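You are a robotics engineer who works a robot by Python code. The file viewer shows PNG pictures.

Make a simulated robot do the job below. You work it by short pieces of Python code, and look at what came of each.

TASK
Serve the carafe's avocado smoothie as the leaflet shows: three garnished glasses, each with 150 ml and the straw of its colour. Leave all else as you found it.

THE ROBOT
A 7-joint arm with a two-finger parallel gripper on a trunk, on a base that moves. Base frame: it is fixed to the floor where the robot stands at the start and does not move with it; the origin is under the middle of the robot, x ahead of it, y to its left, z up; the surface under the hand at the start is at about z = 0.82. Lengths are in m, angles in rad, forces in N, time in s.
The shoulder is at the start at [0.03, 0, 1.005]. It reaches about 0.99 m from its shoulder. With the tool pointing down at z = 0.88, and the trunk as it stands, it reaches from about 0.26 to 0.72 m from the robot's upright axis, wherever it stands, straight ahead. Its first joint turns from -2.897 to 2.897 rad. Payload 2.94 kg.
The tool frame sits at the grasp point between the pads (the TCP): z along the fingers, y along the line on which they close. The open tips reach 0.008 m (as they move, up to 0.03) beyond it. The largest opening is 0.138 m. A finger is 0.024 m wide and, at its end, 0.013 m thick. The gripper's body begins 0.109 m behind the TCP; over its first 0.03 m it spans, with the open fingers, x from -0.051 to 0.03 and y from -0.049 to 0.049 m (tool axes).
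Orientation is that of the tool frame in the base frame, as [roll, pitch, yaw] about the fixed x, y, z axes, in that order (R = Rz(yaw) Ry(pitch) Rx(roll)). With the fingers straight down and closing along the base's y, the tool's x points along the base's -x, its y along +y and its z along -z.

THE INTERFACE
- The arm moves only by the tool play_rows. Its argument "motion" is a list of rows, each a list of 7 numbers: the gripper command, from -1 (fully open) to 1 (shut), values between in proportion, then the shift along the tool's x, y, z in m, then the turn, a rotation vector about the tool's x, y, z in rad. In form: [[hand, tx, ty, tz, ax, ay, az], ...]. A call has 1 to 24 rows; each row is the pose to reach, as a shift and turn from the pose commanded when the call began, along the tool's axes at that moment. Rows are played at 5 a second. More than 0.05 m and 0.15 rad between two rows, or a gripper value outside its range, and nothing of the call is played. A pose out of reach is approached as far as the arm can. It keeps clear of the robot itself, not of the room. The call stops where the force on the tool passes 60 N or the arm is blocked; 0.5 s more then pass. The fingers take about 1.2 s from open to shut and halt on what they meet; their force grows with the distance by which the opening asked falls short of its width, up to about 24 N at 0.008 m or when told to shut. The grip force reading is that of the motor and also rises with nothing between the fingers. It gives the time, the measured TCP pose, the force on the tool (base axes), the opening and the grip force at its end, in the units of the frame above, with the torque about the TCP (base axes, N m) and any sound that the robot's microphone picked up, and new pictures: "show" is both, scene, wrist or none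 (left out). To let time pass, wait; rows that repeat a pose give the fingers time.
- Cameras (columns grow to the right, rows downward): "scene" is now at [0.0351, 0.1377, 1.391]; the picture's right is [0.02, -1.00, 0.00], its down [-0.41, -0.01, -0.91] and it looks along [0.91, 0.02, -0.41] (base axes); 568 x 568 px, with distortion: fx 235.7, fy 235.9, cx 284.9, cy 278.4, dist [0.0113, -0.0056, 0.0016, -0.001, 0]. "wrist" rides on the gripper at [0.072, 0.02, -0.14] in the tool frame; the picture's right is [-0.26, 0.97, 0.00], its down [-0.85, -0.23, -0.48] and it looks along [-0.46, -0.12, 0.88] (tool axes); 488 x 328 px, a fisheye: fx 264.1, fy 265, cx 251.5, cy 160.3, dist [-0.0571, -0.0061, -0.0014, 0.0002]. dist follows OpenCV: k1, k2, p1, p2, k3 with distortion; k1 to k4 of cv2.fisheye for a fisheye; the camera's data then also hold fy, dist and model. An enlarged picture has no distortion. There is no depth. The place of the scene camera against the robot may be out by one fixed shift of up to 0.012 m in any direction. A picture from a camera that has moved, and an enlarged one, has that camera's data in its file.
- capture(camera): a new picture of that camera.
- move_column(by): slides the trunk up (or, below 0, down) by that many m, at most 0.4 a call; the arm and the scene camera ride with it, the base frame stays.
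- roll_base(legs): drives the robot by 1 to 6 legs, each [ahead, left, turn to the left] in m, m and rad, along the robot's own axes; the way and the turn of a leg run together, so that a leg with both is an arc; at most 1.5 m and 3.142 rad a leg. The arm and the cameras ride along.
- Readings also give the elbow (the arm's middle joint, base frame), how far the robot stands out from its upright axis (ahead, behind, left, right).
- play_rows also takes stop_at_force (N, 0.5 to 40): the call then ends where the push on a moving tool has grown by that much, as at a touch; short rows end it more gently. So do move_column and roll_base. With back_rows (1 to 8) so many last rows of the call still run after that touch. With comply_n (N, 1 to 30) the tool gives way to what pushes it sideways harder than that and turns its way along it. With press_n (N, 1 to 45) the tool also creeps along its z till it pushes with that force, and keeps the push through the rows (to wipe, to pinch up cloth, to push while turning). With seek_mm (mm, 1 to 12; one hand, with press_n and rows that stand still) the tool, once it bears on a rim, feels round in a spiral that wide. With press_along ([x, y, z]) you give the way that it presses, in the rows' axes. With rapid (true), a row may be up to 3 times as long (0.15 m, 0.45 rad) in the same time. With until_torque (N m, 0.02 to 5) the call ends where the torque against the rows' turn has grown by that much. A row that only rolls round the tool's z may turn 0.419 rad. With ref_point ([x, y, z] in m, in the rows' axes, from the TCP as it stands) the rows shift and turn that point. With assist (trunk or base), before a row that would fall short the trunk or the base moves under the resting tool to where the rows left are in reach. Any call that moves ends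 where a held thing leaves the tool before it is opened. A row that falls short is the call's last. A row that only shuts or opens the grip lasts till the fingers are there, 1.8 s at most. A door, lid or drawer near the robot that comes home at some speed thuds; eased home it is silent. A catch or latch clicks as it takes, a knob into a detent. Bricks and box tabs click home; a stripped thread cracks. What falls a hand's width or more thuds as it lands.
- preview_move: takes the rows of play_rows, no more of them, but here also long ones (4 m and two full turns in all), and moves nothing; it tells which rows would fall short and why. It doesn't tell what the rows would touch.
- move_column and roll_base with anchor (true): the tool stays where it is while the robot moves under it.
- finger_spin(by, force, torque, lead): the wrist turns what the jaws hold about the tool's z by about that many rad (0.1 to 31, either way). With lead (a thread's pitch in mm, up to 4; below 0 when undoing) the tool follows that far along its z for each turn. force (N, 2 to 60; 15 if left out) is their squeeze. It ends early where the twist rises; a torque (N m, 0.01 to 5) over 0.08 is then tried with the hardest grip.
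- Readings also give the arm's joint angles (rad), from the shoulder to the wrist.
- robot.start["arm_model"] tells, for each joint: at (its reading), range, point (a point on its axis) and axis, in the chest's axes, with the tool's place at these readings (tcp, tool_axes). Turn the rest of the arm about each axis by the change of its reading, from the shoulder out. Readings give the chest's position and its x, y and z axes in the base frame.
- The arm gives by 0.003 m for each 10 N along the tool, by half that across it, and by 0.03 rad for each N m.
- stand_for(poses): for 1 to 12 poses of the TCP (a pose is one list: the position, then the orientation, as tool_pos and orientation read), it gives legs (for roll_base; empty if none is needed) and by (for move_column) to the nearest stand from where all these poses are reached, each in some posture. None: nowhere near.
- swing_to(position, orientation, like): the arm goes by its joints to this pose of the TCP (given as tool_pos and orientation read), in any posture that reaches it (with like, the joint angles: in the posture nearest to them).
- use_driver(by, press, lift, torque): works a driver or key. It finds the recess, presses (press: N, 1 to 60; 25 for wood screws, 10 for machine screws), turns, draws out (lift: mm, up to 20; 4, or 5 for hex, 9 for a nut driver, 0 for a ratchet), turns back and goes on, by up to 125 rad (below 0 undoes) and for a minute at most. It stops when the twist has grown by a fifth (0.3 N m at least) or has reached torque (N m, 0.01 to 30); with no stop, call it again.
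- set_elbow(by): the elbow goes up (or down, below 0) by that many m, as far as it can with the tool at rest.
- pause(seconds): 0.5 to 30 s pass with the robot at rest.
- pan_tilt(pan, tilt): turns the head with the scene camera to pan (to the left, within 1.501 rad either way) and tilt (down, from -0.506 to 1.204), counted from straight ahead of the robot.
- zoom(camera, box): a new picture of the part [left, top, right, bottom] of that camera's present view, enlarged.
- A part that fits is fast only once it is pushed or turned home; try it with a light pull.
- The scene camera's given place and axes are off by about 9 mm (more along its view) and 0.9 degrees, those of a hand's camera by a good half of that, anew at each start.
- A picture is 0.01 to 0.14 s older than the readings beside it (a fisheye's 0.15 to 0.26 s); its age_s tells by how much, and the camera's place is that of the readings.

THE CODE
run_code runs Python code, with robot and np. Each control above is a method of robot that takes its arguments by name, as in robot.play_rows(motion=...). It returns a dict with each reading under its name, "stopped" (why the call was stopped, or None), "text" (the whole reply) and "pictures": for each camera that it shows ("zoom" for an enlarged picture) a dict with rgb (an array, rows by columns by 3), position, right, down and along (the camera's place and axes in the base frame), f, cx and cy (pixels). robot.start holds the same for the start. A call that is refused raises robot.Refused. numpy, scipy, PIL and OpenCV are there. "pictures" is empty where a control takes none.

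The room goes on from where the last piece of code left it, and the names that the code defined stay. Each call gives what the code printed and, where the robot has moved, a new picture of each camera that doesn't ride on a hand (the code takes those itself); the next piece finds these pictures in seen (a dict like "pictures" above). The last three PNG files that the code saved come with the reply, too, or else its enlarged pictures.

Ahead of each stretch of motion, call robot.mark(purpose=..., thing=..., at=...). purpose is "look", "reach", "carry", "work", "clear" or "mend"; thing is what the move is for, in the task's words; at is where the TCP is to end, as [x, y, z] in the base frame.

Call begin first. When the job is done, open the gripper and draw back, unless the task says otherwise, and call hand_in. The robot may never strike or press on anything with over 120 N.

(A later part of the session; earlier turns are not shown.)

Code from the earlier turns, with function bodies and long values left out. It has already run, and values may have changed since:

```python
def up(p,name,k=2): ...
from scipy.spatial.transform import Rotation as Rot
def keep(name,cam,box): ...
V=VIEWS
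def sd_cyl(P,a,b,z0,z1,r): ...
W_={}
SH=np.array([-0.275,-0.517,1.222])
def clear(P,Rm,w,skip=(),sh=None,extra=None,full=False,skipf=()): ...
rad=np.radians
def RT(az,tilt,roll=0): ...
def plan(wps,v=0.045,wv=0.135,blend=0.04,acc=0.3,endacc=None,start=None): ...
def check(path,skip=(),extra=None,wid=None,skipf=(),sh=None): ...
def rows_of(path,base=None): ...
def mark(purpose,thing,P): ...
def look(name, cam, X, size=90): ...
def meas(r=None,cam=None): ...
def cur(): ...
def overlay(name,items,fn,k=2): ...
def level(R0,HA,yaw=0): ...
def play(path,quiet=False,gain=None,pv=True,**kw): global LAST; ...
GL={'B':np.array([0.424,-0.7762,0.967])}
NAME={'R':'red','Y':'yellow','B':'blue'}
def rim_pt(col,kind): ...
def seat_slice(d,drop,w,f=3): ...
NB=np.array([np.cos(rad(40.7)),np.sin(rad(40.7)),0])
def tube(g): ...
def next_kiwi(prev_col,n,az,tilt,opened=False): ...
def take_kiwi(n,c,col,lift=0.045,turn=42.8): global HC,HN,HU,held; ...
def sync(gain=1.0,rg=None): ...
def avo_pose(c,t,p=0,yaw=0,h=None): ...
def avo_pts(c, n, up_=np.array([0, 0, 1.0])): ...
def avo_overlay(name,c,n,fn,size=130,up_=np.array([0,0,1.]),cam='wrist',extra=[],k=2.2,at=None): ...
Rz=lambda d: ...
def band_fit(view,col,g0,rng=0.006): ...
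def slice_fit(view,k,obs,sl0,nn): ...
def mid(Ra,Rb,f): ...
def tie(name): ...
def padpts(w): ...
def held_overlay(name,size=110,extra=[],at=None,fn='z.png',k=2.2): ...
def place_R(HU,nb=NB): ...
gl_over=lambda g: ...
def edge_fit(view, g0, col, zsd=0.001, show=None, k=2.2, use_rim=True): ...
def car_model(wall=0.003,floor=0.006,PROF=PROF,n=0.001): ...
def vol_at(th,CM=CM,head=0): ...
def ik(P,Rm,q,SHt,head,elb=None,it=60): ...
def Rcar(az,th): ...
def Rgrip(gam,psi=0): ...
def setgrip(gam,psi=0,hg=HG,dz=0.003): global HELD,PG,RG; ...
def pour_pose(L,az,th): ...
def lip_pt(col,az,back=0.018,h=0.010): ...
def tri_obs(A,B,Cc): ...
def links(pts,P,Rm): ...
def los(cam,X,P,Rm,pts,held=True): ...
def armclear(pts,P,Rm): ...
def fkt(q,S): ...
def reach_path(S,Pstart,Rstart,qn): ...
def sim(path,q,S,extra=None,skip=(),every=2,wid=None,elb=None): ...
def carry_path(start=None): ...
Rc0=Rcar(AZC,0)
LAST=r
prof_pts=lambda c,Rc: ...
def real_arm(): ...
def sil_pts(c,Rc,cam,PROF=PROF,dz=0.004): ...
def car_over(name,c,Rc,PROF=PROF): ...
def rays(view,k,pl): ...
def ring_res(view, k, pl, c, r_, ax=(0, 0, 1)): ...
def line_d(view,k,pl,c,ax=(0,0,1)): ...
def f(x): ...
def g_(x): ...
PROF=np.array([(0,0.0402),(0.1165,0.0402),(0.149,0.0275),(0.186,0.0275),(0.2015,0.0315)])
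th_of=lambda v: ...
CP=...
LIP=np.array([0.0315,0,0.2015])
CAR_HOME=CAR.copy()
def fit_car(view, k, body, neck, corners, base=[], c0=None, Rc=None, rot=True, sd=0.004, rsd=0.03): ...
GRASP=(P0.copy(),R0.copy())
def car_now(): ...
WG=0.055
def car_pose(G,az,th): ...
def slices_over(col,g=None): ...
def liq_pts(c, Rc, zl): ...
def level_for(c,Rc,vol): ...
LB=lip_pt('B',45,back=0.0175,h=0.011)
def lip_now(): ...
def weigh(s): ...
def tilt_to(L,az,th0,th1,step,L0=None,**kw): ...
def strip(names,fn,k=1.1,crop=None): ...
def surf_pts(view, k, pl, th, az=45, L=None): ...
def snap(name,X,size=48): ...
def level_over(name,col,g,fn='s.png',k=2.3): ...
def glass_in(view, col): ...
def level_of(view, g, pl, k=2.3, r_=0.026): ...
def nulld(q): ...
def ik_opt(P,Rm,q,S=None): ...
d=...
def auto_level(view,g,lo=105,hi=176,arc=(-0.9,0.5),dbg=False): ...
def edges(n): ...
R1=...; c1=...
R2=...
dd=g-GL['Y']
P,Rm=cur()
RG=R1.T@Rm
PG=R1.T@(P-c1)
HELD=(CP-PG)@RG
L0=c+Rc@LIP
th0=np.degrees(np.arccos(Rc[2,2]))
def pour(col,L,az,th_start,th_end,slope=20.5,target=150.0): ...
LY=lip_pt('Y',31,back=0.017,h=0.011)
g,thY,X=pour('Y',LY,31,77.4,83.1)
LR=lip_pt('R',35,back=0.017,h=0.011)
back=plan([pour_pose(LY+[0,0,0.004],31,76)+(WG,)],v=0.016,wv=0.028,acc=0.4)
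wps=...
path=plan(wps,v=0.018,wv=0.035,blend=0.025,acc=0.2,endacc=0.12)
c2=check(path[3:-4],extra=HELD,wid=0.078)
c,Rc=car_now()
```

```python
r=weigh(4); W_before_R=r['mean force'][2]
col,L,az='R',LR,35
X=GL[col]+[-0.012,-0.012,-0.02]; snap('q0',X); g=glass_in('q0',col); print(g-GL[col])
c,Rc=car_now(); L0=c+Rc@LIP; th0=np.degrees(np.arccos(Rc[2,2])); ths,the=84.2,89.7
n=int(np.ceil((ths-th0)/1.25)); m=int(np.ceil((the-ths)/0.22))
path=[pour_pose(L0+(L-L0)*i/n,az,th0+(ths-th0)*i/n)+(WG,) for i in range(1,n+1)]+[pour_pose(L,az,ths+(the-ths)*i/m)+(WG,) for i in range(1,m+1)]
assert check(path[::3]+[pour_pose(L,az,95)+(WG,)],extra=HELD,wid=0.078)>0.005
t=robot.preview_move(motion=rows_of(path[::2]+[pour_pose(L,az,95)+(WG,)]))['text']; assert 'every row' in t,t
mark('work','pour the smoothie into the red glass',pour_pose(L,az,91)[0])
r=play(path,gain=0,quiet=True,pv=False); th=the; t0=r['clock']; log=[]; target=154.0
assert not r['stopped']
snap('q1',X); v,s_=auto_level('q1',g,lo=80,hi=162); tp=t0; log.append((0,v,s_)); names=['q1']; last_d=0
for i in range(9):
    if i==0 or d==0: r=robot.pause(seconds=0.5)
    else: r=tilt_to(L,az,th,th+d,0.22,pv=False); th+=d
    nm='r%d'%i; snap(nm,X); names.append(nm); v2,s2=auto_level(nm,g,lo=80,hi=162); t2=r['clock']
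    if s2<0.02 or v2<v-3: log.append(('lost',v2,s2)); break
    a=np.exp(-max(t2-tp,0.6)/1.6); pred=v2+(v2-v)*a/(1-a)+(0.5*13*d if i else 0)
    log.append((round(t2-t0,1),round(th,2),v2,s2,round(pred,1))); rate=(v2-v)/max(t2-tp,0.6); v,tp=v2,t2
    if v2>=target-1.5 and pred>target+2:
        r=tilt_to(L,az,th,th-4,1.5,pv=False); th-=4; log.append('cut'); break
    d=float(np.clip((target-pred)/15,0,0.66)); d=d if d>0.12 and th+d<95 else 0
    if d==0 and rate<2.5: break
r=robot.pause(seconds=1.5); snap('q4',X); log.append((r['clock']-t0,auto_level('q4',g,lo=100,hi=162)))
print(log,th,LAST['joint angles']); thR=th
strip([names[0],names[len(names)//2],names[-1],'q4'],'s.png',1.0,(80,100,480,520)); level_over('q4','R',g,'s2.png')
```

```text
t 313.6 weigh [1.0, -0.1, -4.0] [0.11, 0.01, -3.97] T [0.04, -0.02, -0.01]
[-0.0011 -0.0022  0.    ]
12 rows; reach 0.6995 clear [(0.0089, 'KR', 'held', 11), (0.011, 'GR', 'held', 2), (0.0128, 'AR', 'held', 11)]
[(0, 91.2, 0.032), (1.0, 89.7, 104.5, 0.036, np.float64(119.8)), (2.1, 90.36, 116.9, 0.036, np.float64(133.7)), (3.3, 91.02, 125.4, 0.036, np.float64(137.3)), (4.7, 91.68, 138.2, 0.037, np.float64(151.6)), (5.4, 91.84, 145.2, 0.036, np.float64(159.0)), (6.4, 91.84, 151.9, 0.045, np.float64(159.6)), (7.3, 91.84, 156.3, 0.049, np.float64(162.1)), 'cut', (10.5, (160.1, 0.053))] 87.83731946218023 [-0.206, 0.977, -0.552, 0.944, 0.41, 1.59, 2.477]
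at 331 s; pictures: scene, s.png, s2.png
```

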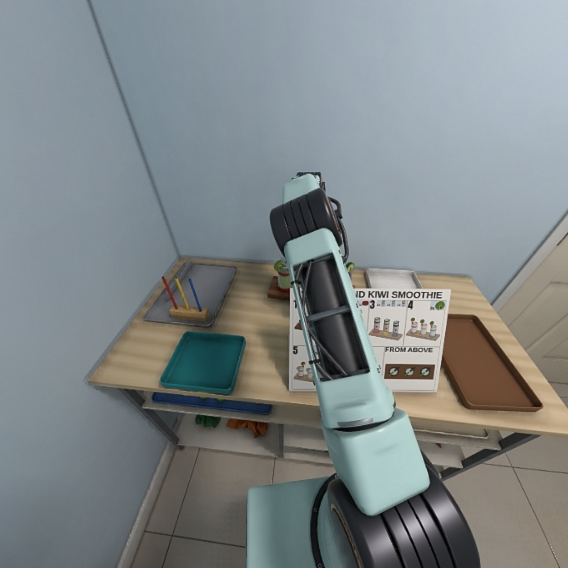

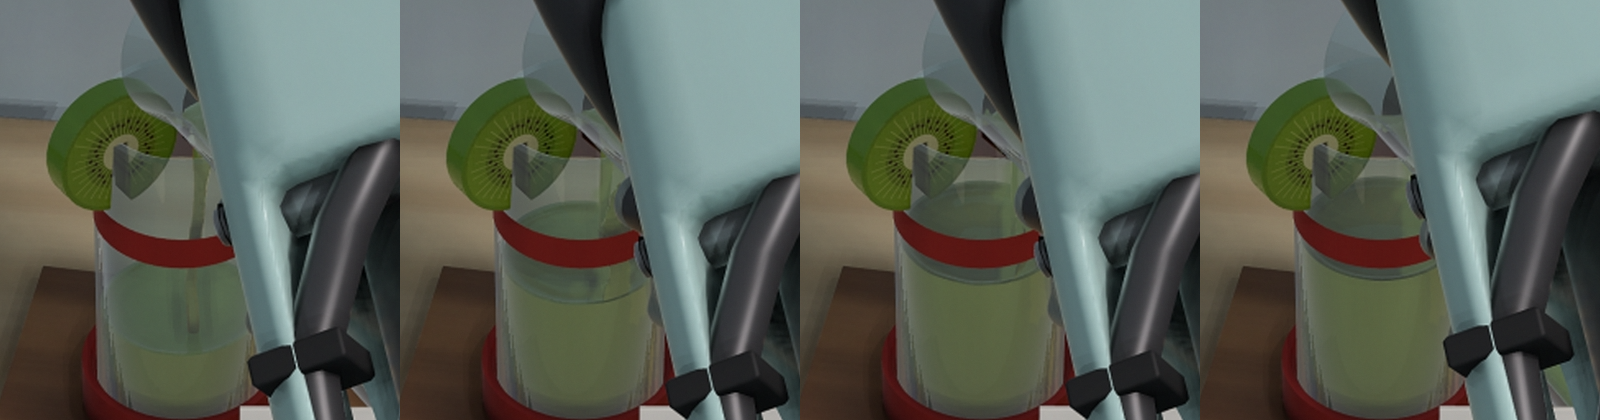

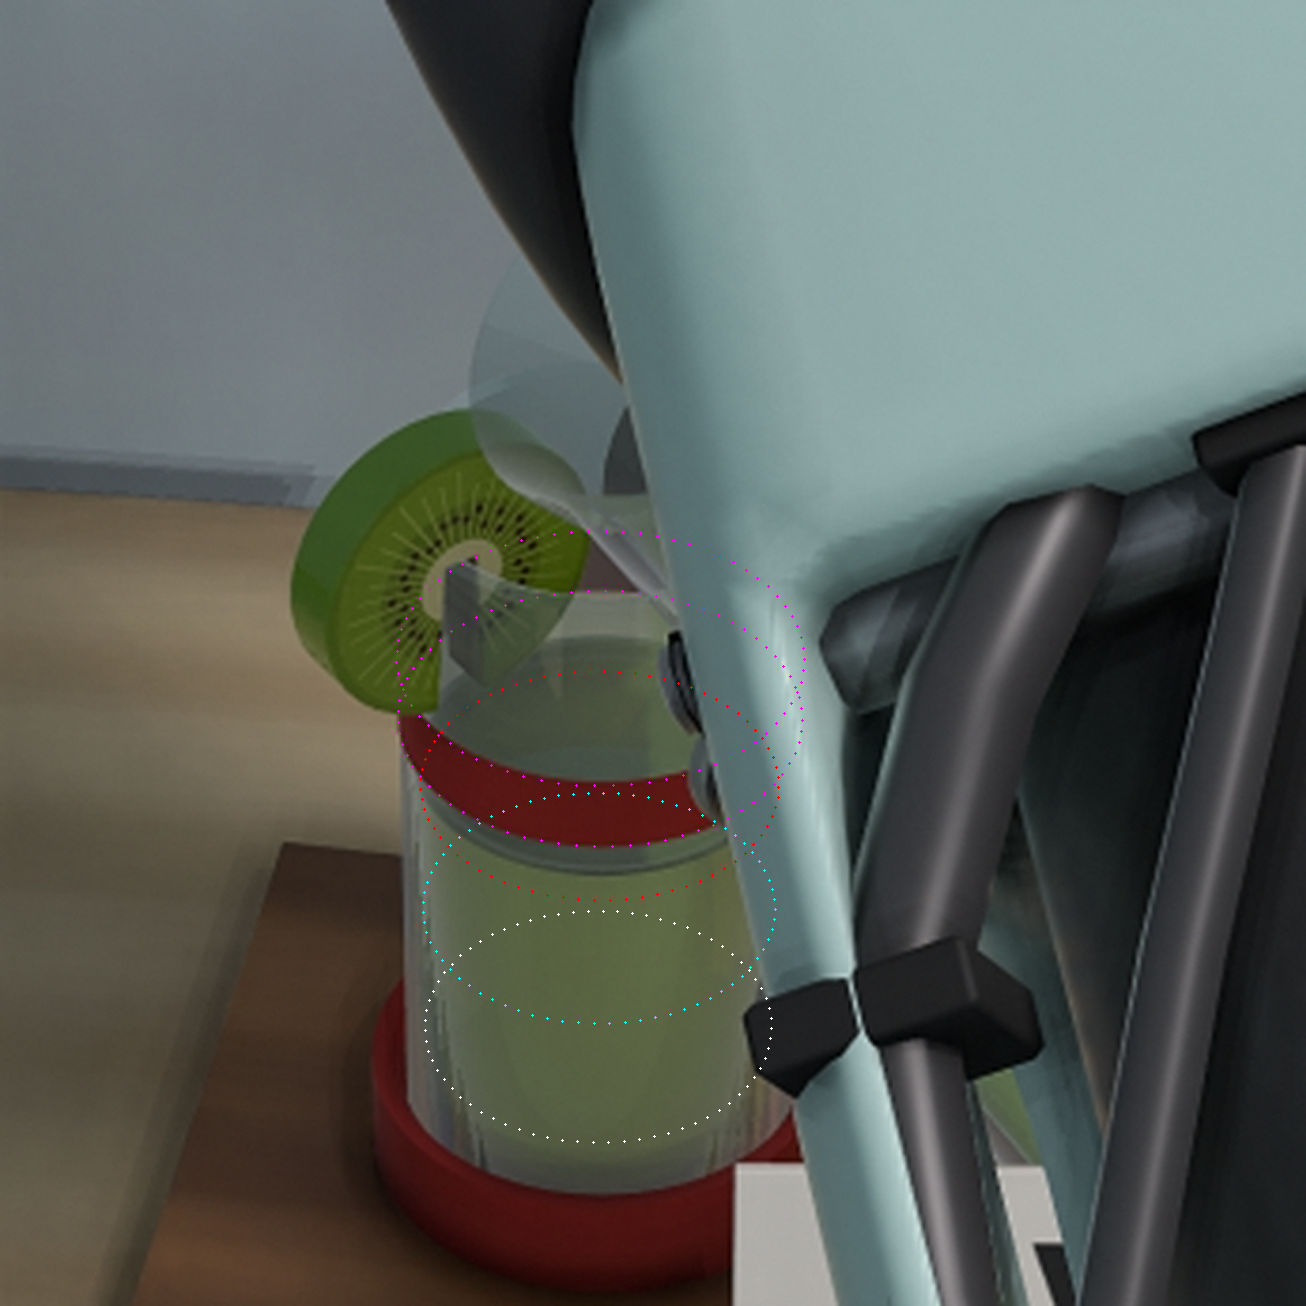

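```python
r=weigh(8); W_after_R=r['mean force'][2]
snap('q5',X); g=glass_in('q5','R'); print(auto_level('q5',g,lo=100,hi=163)); level_over('q5','R',g,'s2.png')
print('red',W_after_R-W_before_R,'all',W_after_R+6.84)
XB=GL['B']+[-0.012,-0.012,-0.02]; snap('b5',XB); up(V['b5'],'s.png',2)
```

```text
t 338.6 weigh [0.7, 0.5, -3.1] [-0.06, -0.01, -2.48] T [0.0, -0.02, 0.04]
(156.2, 0.045)
red 1.4900000000000002 all 4.359999999999999
at 339 s; pictures: scene, s2.png, s.png
```

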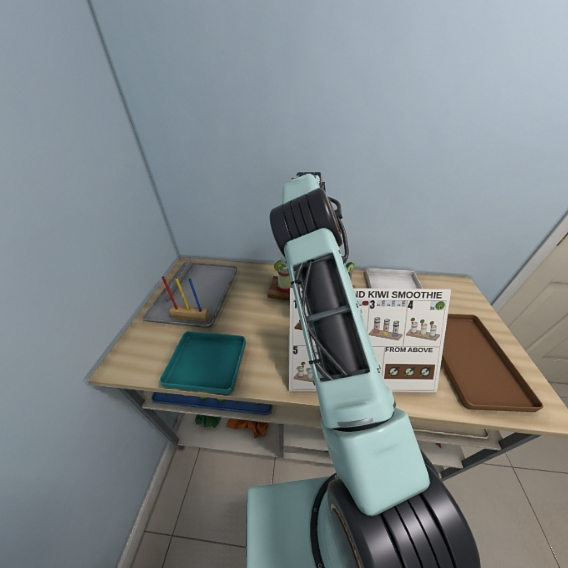

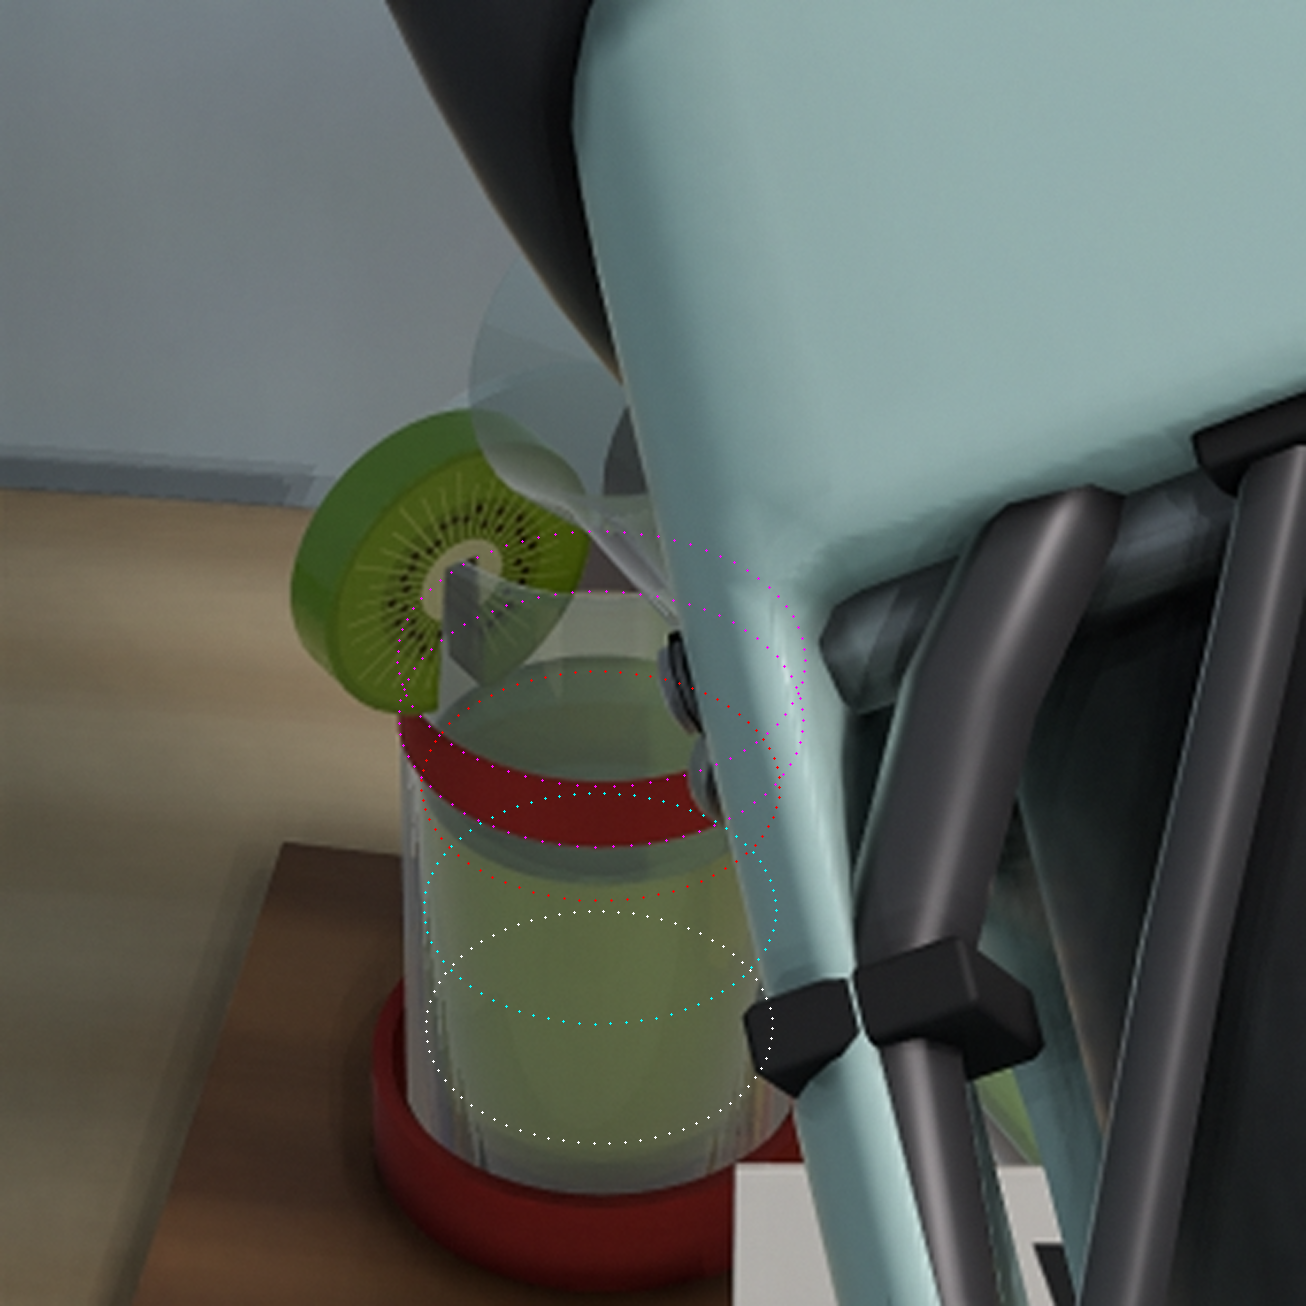

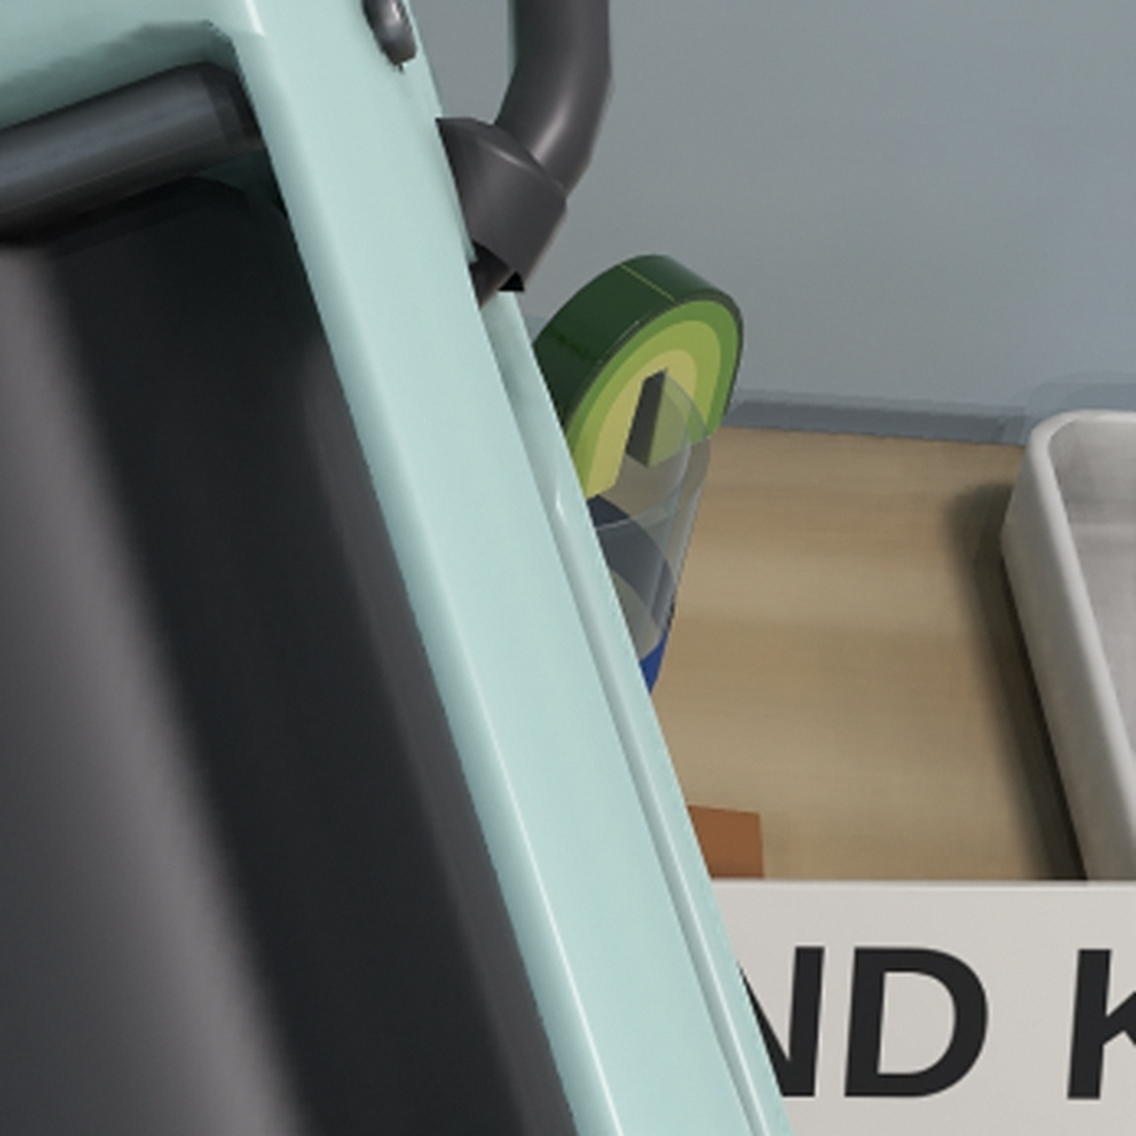

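```python
wps=[pour_pose(LR+[0,0,0.006],35,80)+(WG,),pour_pose(LR+[0.004,0.003,0.07],35,66)+(WG,),pour_pose(LY+[0.008,0.0,0.105],38,58)+(WG,),pour_pose(LB+[0.014,-0.005,0.105],43,47)+(WG,)]
path=plan(wps,v=0.024,wv=0.055,blend=0.04,acc=0.15,endacc=0.12)
c=check(path,extra=HELD,wid=0.078); c2=check(path[7:],extra=HELD,wid=0.078); sim(path,np.array(LAST['joint angles']),SH,every=0,elb=-0.5)
assert c>0.008 and c2>0.015
mark('carry','carafe back to its place',GRASP[0])
r=play(path,gain=0); print(real_arm(),lip_now())
r=weigh(2)
keep('w_c14','wrist',[110,0,390,280]); tie('w_c14'); c,Rc=car_now()
overlay('w_c14',car_over('w_c14',c,Rc,PROF)+[(liq_pts(c,Rc,level_for(c,Rc,115)),(255,255,255)),(liq_pts(c,Rc,level_for(c,Rc,139)),(0,0,255))],'w.png',2.6)
for col in 'RYB':
    snap('f'+col,GL[col]+[-0.012,-0.012,-0.02]); g=glass_in('f'+col,col); print(col,(g-GL[col]).round(4),auto_level('f'+col,g,lo=100,hi=163,arc=(-0.8,0.8)))
strip(['fR','fY','fB'],'s.png',1.2,(80,100,480,568))
```

```text
24 rows; reach 0.6631 clear [(0.0098, 'KR', 'held', 0), (0.0113, 'GR', 'held', 0), (0.0131, 'AR', 'held', 0), (0.0218, 'KY', 'held', 5), (0.0434, 'KB', 'held', 15)]
17 rows; reach 0.6052 clear [(0.0295, 'KY', 'held', 0), (0.0364, 'KR', 'held', 0), (0.0394, 'AR', 'held', 0), (0.0434, 'KB', 'held', 8), (0.0443, 'KB', 'finger', 6)]
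arm worst (0.089, 'leaf', 23) max dq [0.06 0.04 0.01 0.06 0.04 0.06 0.09]
t 343.9 tcp [ 0.3403 -0.8696  1.0295] w 0.0782 gf 24.3 F [0.6, -0.2, -2.8] T [0.02, 0.0, -0.01] stopped None q [0.394, 0.712, -0.393, 1.407, 0.815, 1.169, 1.47] elbow [ 0.005 -0.792  1.406] sh z 1.1543
   err [-0.0011  0.0013 -0.0014] [ 0.0035 -0.0018 -0.0048]
(0.086, 'leaf') (array([ 0.4239, -0.791 ,  1.0818]), 46.78)
t 346.3 weigh [0.2, -0.3, -2.2] [-0.16, -0.31, -2.49] T [0.03, -0.01, 0.03]
tie [ 0.0022 -0.0011  0.0021] [-0.005   0.0019 -0.0058]
R [-0.0011 -0.0023  0.    ] (157.5, 0.043)
Y [-0.0012 -0.0015  0.    ] (145.5, 0.019)
B [-0.0022 -0.0016  0.    ] (146.9, 0.035)
at 346 s; pictures: scene, w.png, s.png
```

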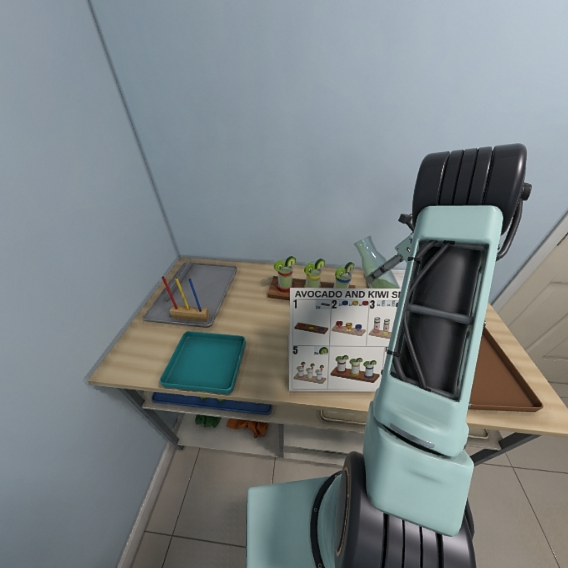

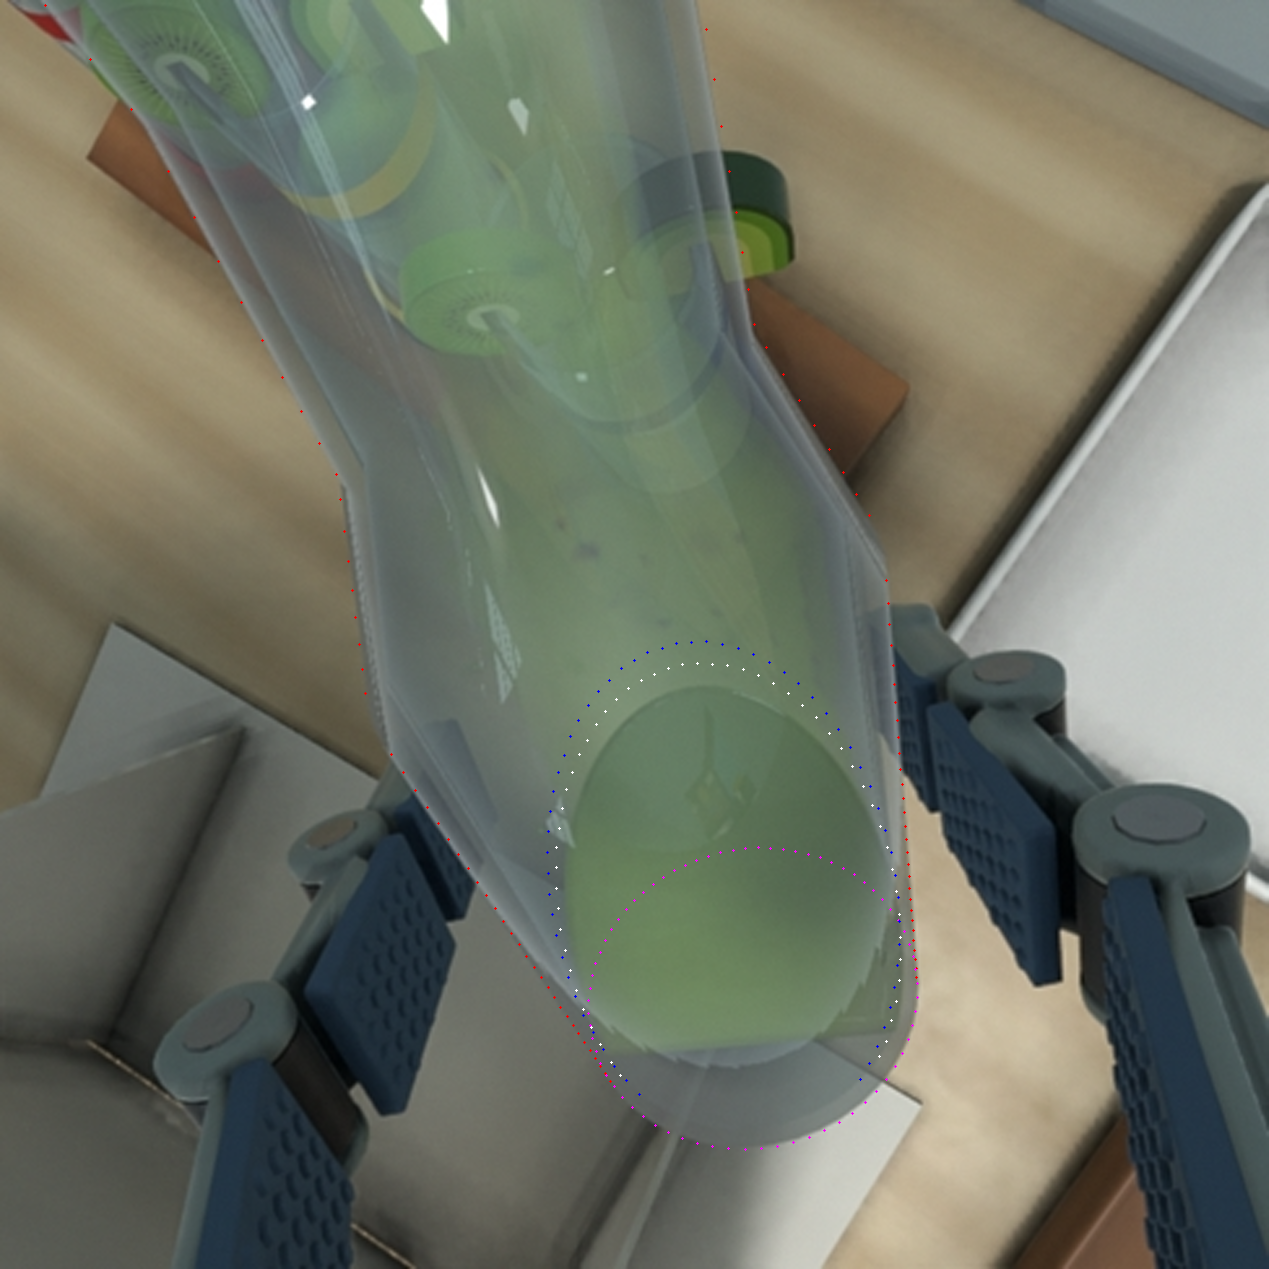

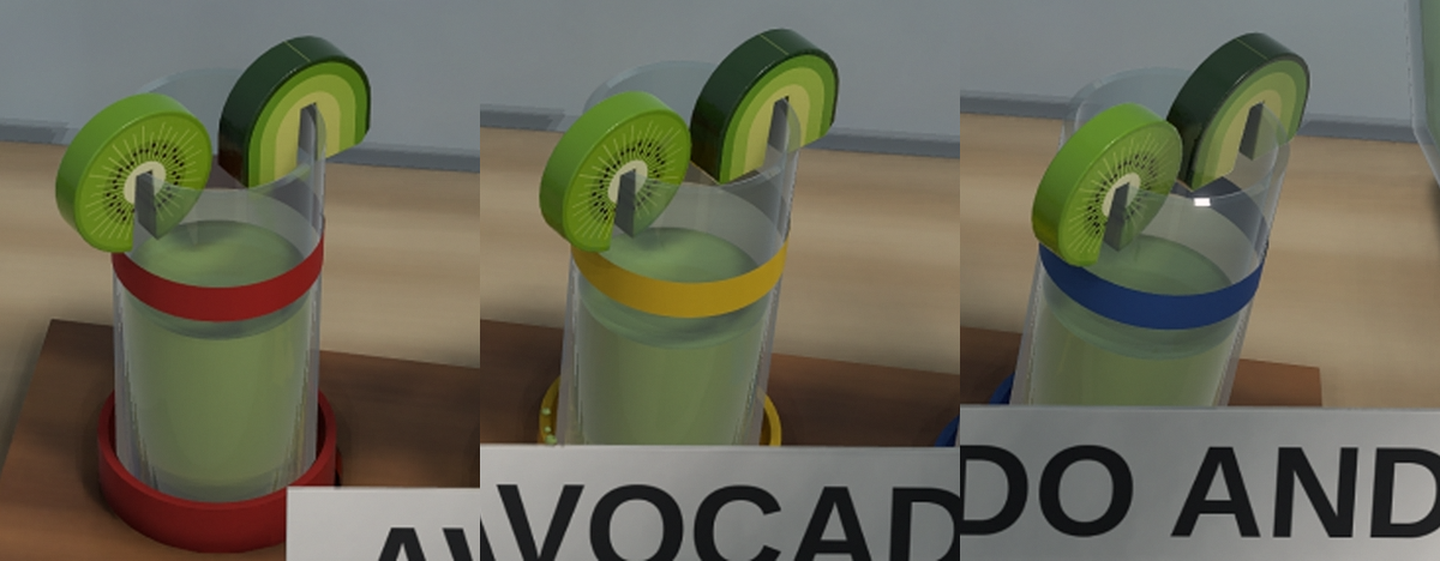

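```python
CH=CAR_HOME+np.array([-0.0022,-0.0008,0]); Ph,Rh=CH+Rc0@PG,Rc0@RG; print(Ph,GRASP[0])
wps=[car_pose([0.402,-1.04,1.05],22,28)+(WG,),car_pose([0.428,-1.21,1.01],-10,7)+(WG,),(Ph+[0,0,0.055],Rh,WG),(Ph+[0,0,0.012],Rh,WG)]
path=plan(wps,v=0.03,wv=0.075,blend=0.05,acc=0.15,endacc=0.1)
c=check(path[:-2],extra=HELD,wid=0.078); sim(path,np.array(LAST['joint angles']),SH,every=0,elb=-0.3)
assert c>0.012
r=play(path,gain=0.7); print(real_arm())
keep('w_c15','wrist',[110,0,390,280]); tie('w_c15'); c,Rc=car_now(); print(c)
overlay('w_c15',car_over('w_c15',c,Rc,PROF)+[(liq_pts(c,Rc,level_for(c,Rc,112)),(255,255,255)),(liq_pts(c,Rc,level_for(c,Rc,90)),(0,0,255))],'w.png',2.6)
```

```text
[ 0.4267 -1.2525  0.9016] [ 0.4285 -1.2527  0.9014]
26 rows; reach 0.6462 clear [(0.0158, 'table', 'held', 25), (0.0401, 'brown', 'held', 22), (0.0408, 'brown', 'body', 25), (0.0455, 'leaf', 'body', 4), (0.0661, 'GB', 'held', 0)]
arm worst (0.054, 'brown', 27) max dq [0.05 0.05 0.02 0.04 0.11 0.04 0.07]
t 353.0 tcp [ 0.4267 -1.2528  0.9124] w 0.0782 gf 24.3 F [-0.3, -0.1, -2.5] T [0.04, 0.06, 0.04] stopped None q [1.007, 1.312, -0.075, 1.054, 2.176, 0.77, 0.7] elbow [-0.003 -0.99   1.213] sh z 1.154
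   err [ 0.     -0.0003 -0.0012] [ 0.0019 -0.0032 -0.0012]
(0.053, 'brown')
tie [ 0.0003 -0.0014  0.0007] [-0.0011  0.0011 -0.0032]
[ 0.4353 -1.2542  0.8311]
at 353 s; pictures: scene, w.png
```

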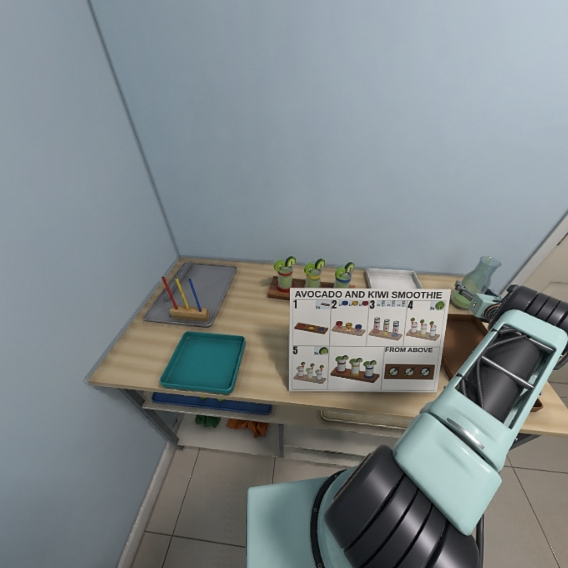

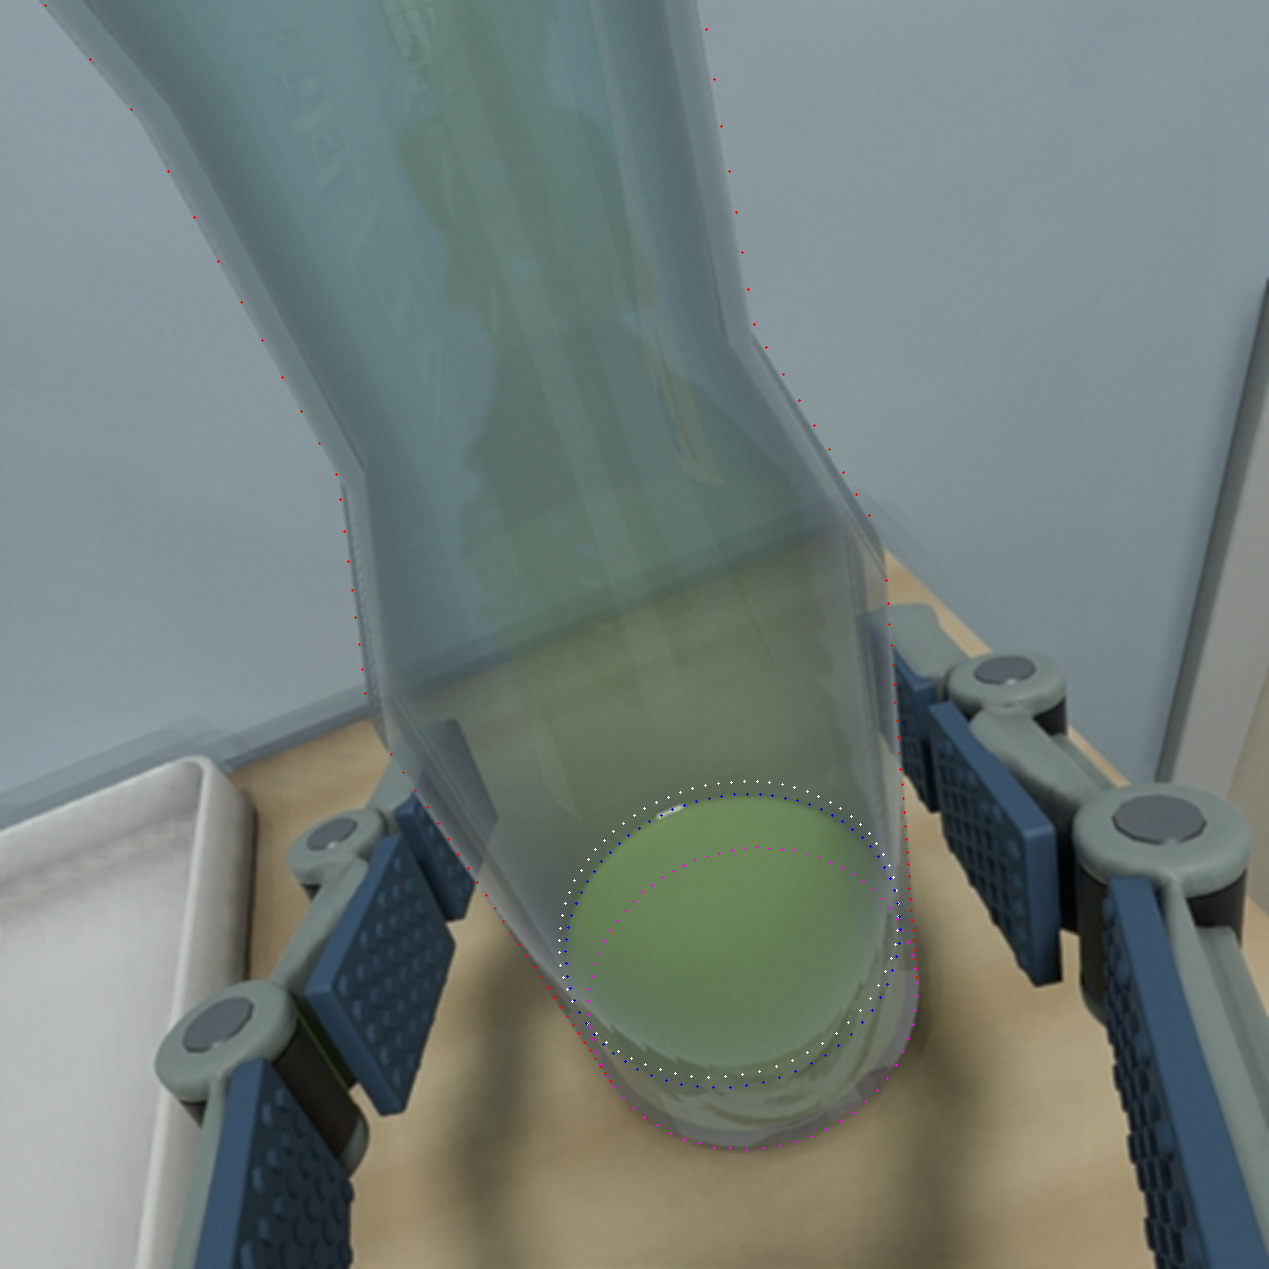

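```python
P0,R0=cur()
path=[(Ph+[0,0,z],Rh,WG) for z in(0.007,0.004,0.002,0.0,-0.002,-0.004)]
r=play(path,gain=0,stop_at_force=4)
print(car_now()[0],meas()[0]-GRASP[0])
for n,c_ in (('sR',(0.261,-0.176)),('sY',(0.2595,-0.2213)),('sB',(0.258,-0.2663))): print(n,[x.cell_contents for x in W_[n].__closure__])
ST={'R':np.array([0.261,-0.176,1.014]),'Y':np.array([0.2595,-0.2213,1.014]),'B':np.array([0.258,-0.2663,1.014])}
look('s_st','scene',ST['Y']+[0,0,-0.08],90)
overlay('s_st',[(np.array([ST[c]+[0,0,-z] for z in np.linspace(0,0.15,16)]),(255,255,255)) for c in 'RYB'],'s.png',2.2)
```

```text
t 354.9 tcp [ 0.4266 -1.2534  0.9023] w 0.0782 gf 23.9 F [0.1, -0.5, 0.2] T [0.04, 0.0, 0.0] stopped stopped in row 6: the force on the tool changed by as much as was asked; the commanded pose now lies on the row's line, as far along as the tool got q [1.011, 1.34, -0.072, 1.028, 2.178, 0.77, 0.693] elbow [-0.001 -0.992  1.202] sh z 1.1539
  | stopped in row 6: the force on the tool changed by as much as was asked; the commanded pose now lies on the row's line, as far along as the tool got
   err [-0.0001 -0.0009  0.0046] [ 0.0006 -0.0045 -0.0016]
[ 0.4348 -1.2557  0.8201] [-0.0019 -0.0007  0.0009]
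sR [np.float64(0.2610971462786021), np.float64(-0.17603318418911673), 0.005, 0.82, 1.015]
sY [np.float64(0.2595536172028039), np.float64(-0.22120548082123437), 0.005, 0.82, 1.015]
sB [np.float64(0.25821501500253125), np.float64(-0.26616932338000454), 0.005, 0.82, 1.015]
at 355 s; pictures: scene, s.png
```

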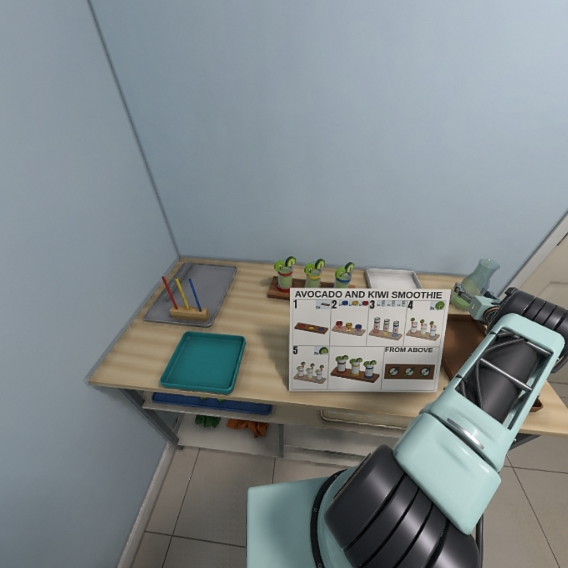

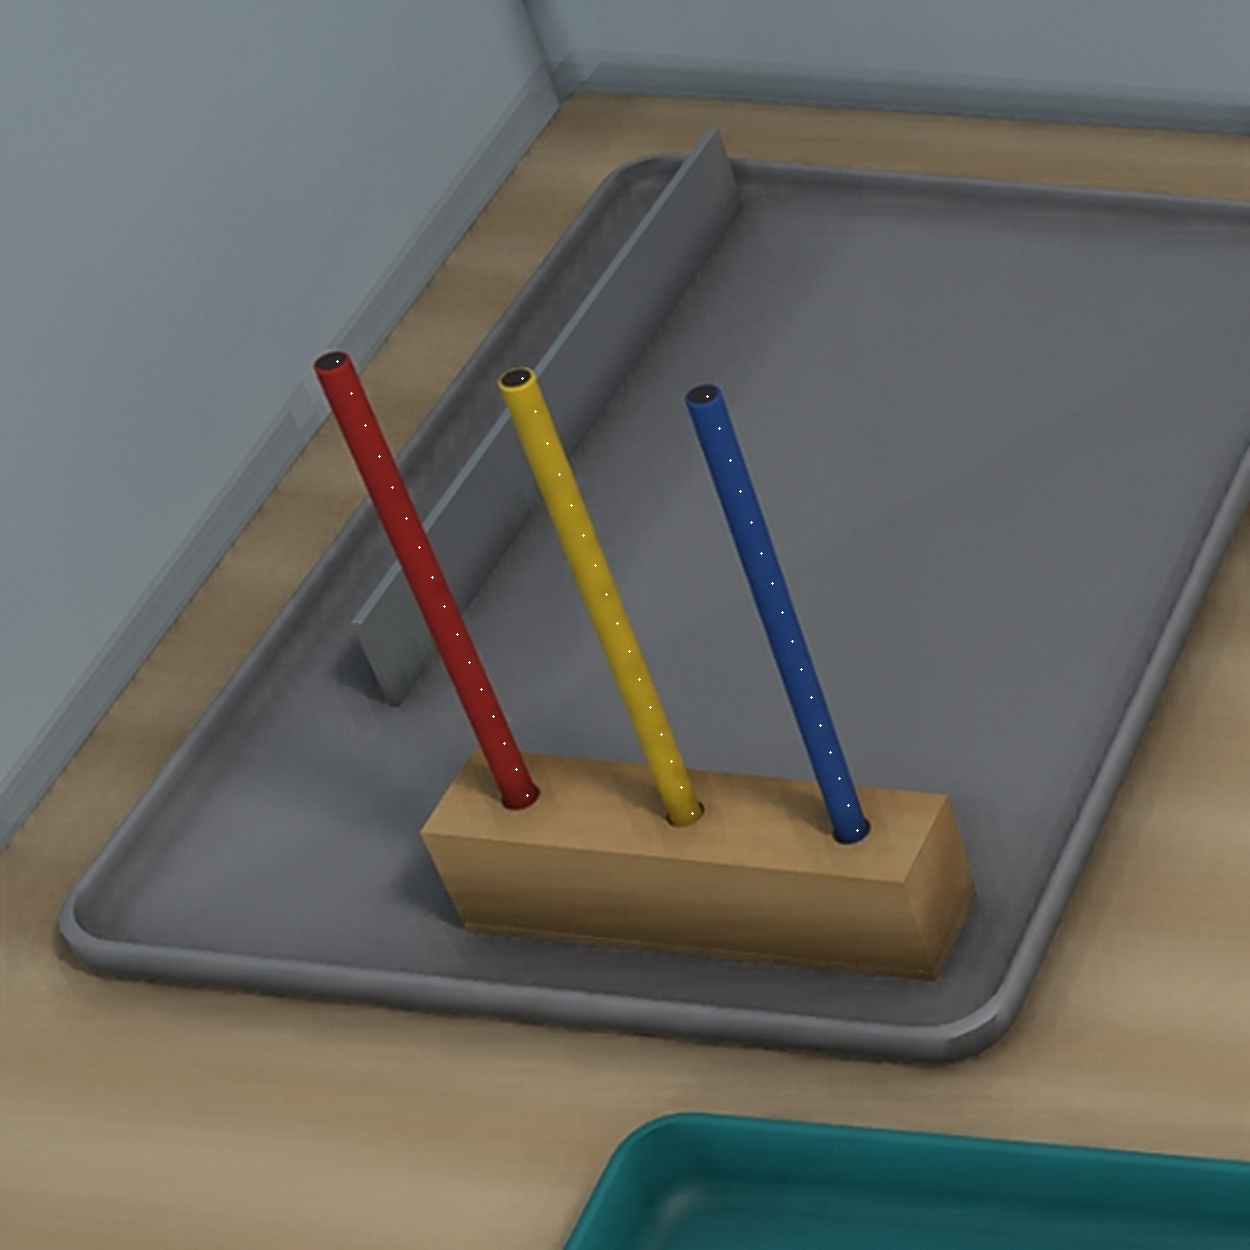

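```python
c,_=car_now(); CAR=np.r_[c[:2],0.82]
W_['car']=lambda P:np.minimum(sd_cyl(P,CAR[0],CAR[1],0.82,0.945,0.0402),sd_cyl(P,CAR[0],CAR[1],0.82,1.022,0.032))
for k_ in ST: ST[k_]=ST[k_]+[0.0003,0.001,0]
RS=RT(85,25,180)
def straw_grasp(col): return ST[col]+[0,0,-0.016]-RS[:,2]*0.014
SLEN=0.19
HB=RS.T@(ST['B']+[0,0,-SLEN]-straw_grasp('B')); HA=RS.T@np.array([0,0,1.]); print(HB,HA)
nb=NB.copy(); LEAN=11
def ins_pose(col,s,HB=HB,HA=HA,g=None,lean=LEAN,az=48):
    # s: the straw's lower end this far along its axis above its last place
    g=GL[col] if g is None else g
    ax=np.array([0,0,1.])*np.cos(rad(lean))-nb*np.sin(rad(lean))
    rim=g-nb*0.0165; bot=rim-ax*(0.1235/ax[2])
    R0=level(RT(az,25,180),HA); Rl=Rot.from_rotvec(np.cross([0,0,1.],-nb)*rad(lean)).as_matrix()@R0
    return bot+ax*s-Rl@HB,Rl
P0,R0=cur(); Ps=straw_grasp('B')
wps=[(P0-0.085*R0[:,2],R0,0.108),(np.array([0.335,-1.19,1.04]),RT(-2,56,180),0.09),(np.array([0.35,-1.03,1.15]),RT(15,38,180),0.06),(np.array([0.34,-0.62,1.15]),RT(48,30,180),0.035),(Ps+[0.012,-0.05,0.09],RT(80,26,180),0.028),(Ps+[0,0,0.042],RS,0.028)]
path=plan(wps,start=(P0,R0,0.104),blend=0.06,acc=0.25,endacc=0.2)
check(path); q=np.array(LAST['joint angles'])
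for i,(P,Rm,w) in enumerate(path):
    q,er,pts=ik_opt(P,Rm,q)
    if i%3==0 or i==len(path)-1: print(i,P.round(3),q.round(2),round(er,4),armclear(pts,P,Rm))
for col in 'BYR':
    for P,Rm in ((straw_grasp(col),RS),(straw_grasp(col)+[0,0,0.06],RS),ins_pose(col,0.15),ins_pose(col,0)):
        q,er,pts=ik_opt(P,Rm,q); print(col,P.round(3),q.round(2),round(er,4),clear(P,Rm,0.02,skip=('s'+col,)))
print(robot.preview_move(motion=rows_of(path[1::2]))['text'])
```

```text
[-0.0735  0.      0.1717] [ 0.4226  0.     -0.9063]
31 rows; reach 0.6449 clear [(0.0117, 'car', 'finger', 0), (0.013, 'sB', 'finger', 30), (0.023, 'brown', 'body', 0), (0.0313, 'sY', 'finger', 30), (0.0409, 'brown', 'finger', 0)]
0 [ 0.419 -1.252  0.904] [1.05 1.31 0.   1.08 2.14 0.75 0.64] 0.0 (0.044, 'brown')
3 [ 0.348 -1.23   0.943] [ 1.07  1.08 -0.08  1.44  2.13  0.88  0.6 ] 0.0 (0.091, 'brown')
6 [ 0.338 -1.165  1.054] [ 0.83  0.76 -0.36  1.48  1.52  0.86  1.24] 0.0 (0.127, 'leaf')
9 [ 0.347 -1.057  1.129] [ 0.58  0.6  -0.51  1.43  1.09  1.    1.62] 0.0 (0.144, 'leaf')
12 [ 0.348 -0.929  1.15 ] [ 0.27  0.49 -0.64  1.53  0.97  1.04  1.69] 0.0 (0.164, 'leaf')
15 [ 0.344 -0.797  1.15 ] [-0.07  0.43 -0.77  1.63  0.94  1.03  1.71] 0.0 (0.174, 'leaf')
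18 [ 0.341 -0.665  1.15 ] [-0.33  0.43 -0.79  1.62  0.88  1.03  1.8 ] 0.0 (0.186, 'leaf')
21 [ 0.32  -0.536  1.136] [-0.5   0.46 -0.72  1.58  0.83  1.02  1.84] 0.0 (0.179, 'leaf')
24 [ 0.291 -0.409  1.115] [-0.58  0.54 -0.57  1.47  0.78  1.02  1.87] 0.0 (0.185, 'leaf')
27 [ 0.265 -0.303  1.083] [-0.61  0.68 -0.41  1.28  0.72  1.04  1.91] 0.0 (0.206, 'sB')
30 [ 0.258 -0.271  1.053] [-0.62  0.76 -0.38  1.23  0.71  1.02  1.91] 0.0 (0.167, 'sB')
B [ 0.258 -0.271  1.011] [-0.64  0.81 -0.4   1.27  0.79  0.95  1.83] 0.0 ([(0.0241, 'sY', 'finger'), (0.0684, 'sR', 'finger'), (0.1161, 'holder', 'finger')], 0.6116)
B [ 0.258 -0.271  1.071] [-0.61  0.74 -0.36  1.2   0.68  1.05  1.94] 0.0 ([(0.0443, 'sY', 'finger'), (0.0779, 'sR', 'finger'), (0.1761, 'holder', 'finger')], 0.6245)
B [ 0.377 -0.817  1.173] [ 0.39  0.52 -0.28  1.33  0.79  1.18  1.62] 0.0 ([(0.1619, 'leaf', 'body'), (0.1668, 'leaf', 'finger'), (0.1678, 'KB', 'finger')], 0.6001)
B [ 0.399 -0.798  1.026] [ 0.31  0.71 -0.34  1.47  1.02  0.97  1.36] 0.0 ([(0.0244, 'AB', 'finger'), (0.0247, 'KB', 'finger'), (0.0304, 'GB', 'finger')], 0.5717)
Y [ 0.259 -0.226  1.011] [-0.65  0.89 -0.35  1.11  0.73  0.98  1.96] 0.0 ([(0.0191, 'sB', 'finger'), (0.0243, 'sR', 'finger'), (0.0866, 'sB', 'body')], 0.6393)
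Y [ 0.259 -0.226  1.071] [-0.62  0.83 -0.31  1.03  0.63  1.08  2.06] 0.0 ([(0.0444, 'sR', 'finger'), (0.0448, 'sB', 'finger'), (0.1446, 'sB', 'body')], 0.6517)
Y [ 0.387 -0.705  1.173] [ 0.05  0.48 -0.46  1.43  0.86  1.08  1.72] 0.0 ([(0.1632, 'KB', 'finger'), (0.1678, 'KY', 'finger'), (0.1698, 'AY', 'finger')], 0.581)
Y [ 0.409 -0.686  1.026] [ 0.    0.69 -0.48  1.55  1.13  0.89  1.44] 0.0 ([(0.0244, 'AY', 'finger'), (0.0247, 'KY', 'finger'), (0.0304, 'GY', 'finger')], 0.5559)
R [ 0.261 -0.181  1.011] [-0.64  0.99 -0.28  0.9   0.64  1.03  2.11] 0.0 ([(0.0194, 'sY', 'finger'), (0.0587, 'sB', 'finger'), (0.0794, 'sB', 'body')], 0.669)
R [ 0.261 -0.181  1.071] [-0.61  0.94 -0.23  0.8   0.54  1.14  2.2 ] 0.0 ([(0.0451, 'sY', 'finger'), (0.0844, 'sB', 'finger'), (0.1324, 'wallL', 'body')], 0.6809)
R [ 0.391 -0.593  1.173] [-0.27  0.5  -0.62  1.44  0.91  1.    1.87] 0.0 ([(0.1635, 'KY', 'finger'), (0.1678, 'KR', 'finger'), (0.1698, 'AR', 'finger')], 0.5782)
R [ 0.412 -0.574  1.026] [-0.27  0.72 -0.59  1.54  1.21  0.82  1.58] 0.0 ([(0.0244, 'AR', 'finger'), (0.0247, 'KR', 'finger'), (0.0304, 'GR', 'finger')], 0.5568)
every row is in reach
at 355 s; pictures: scene
```

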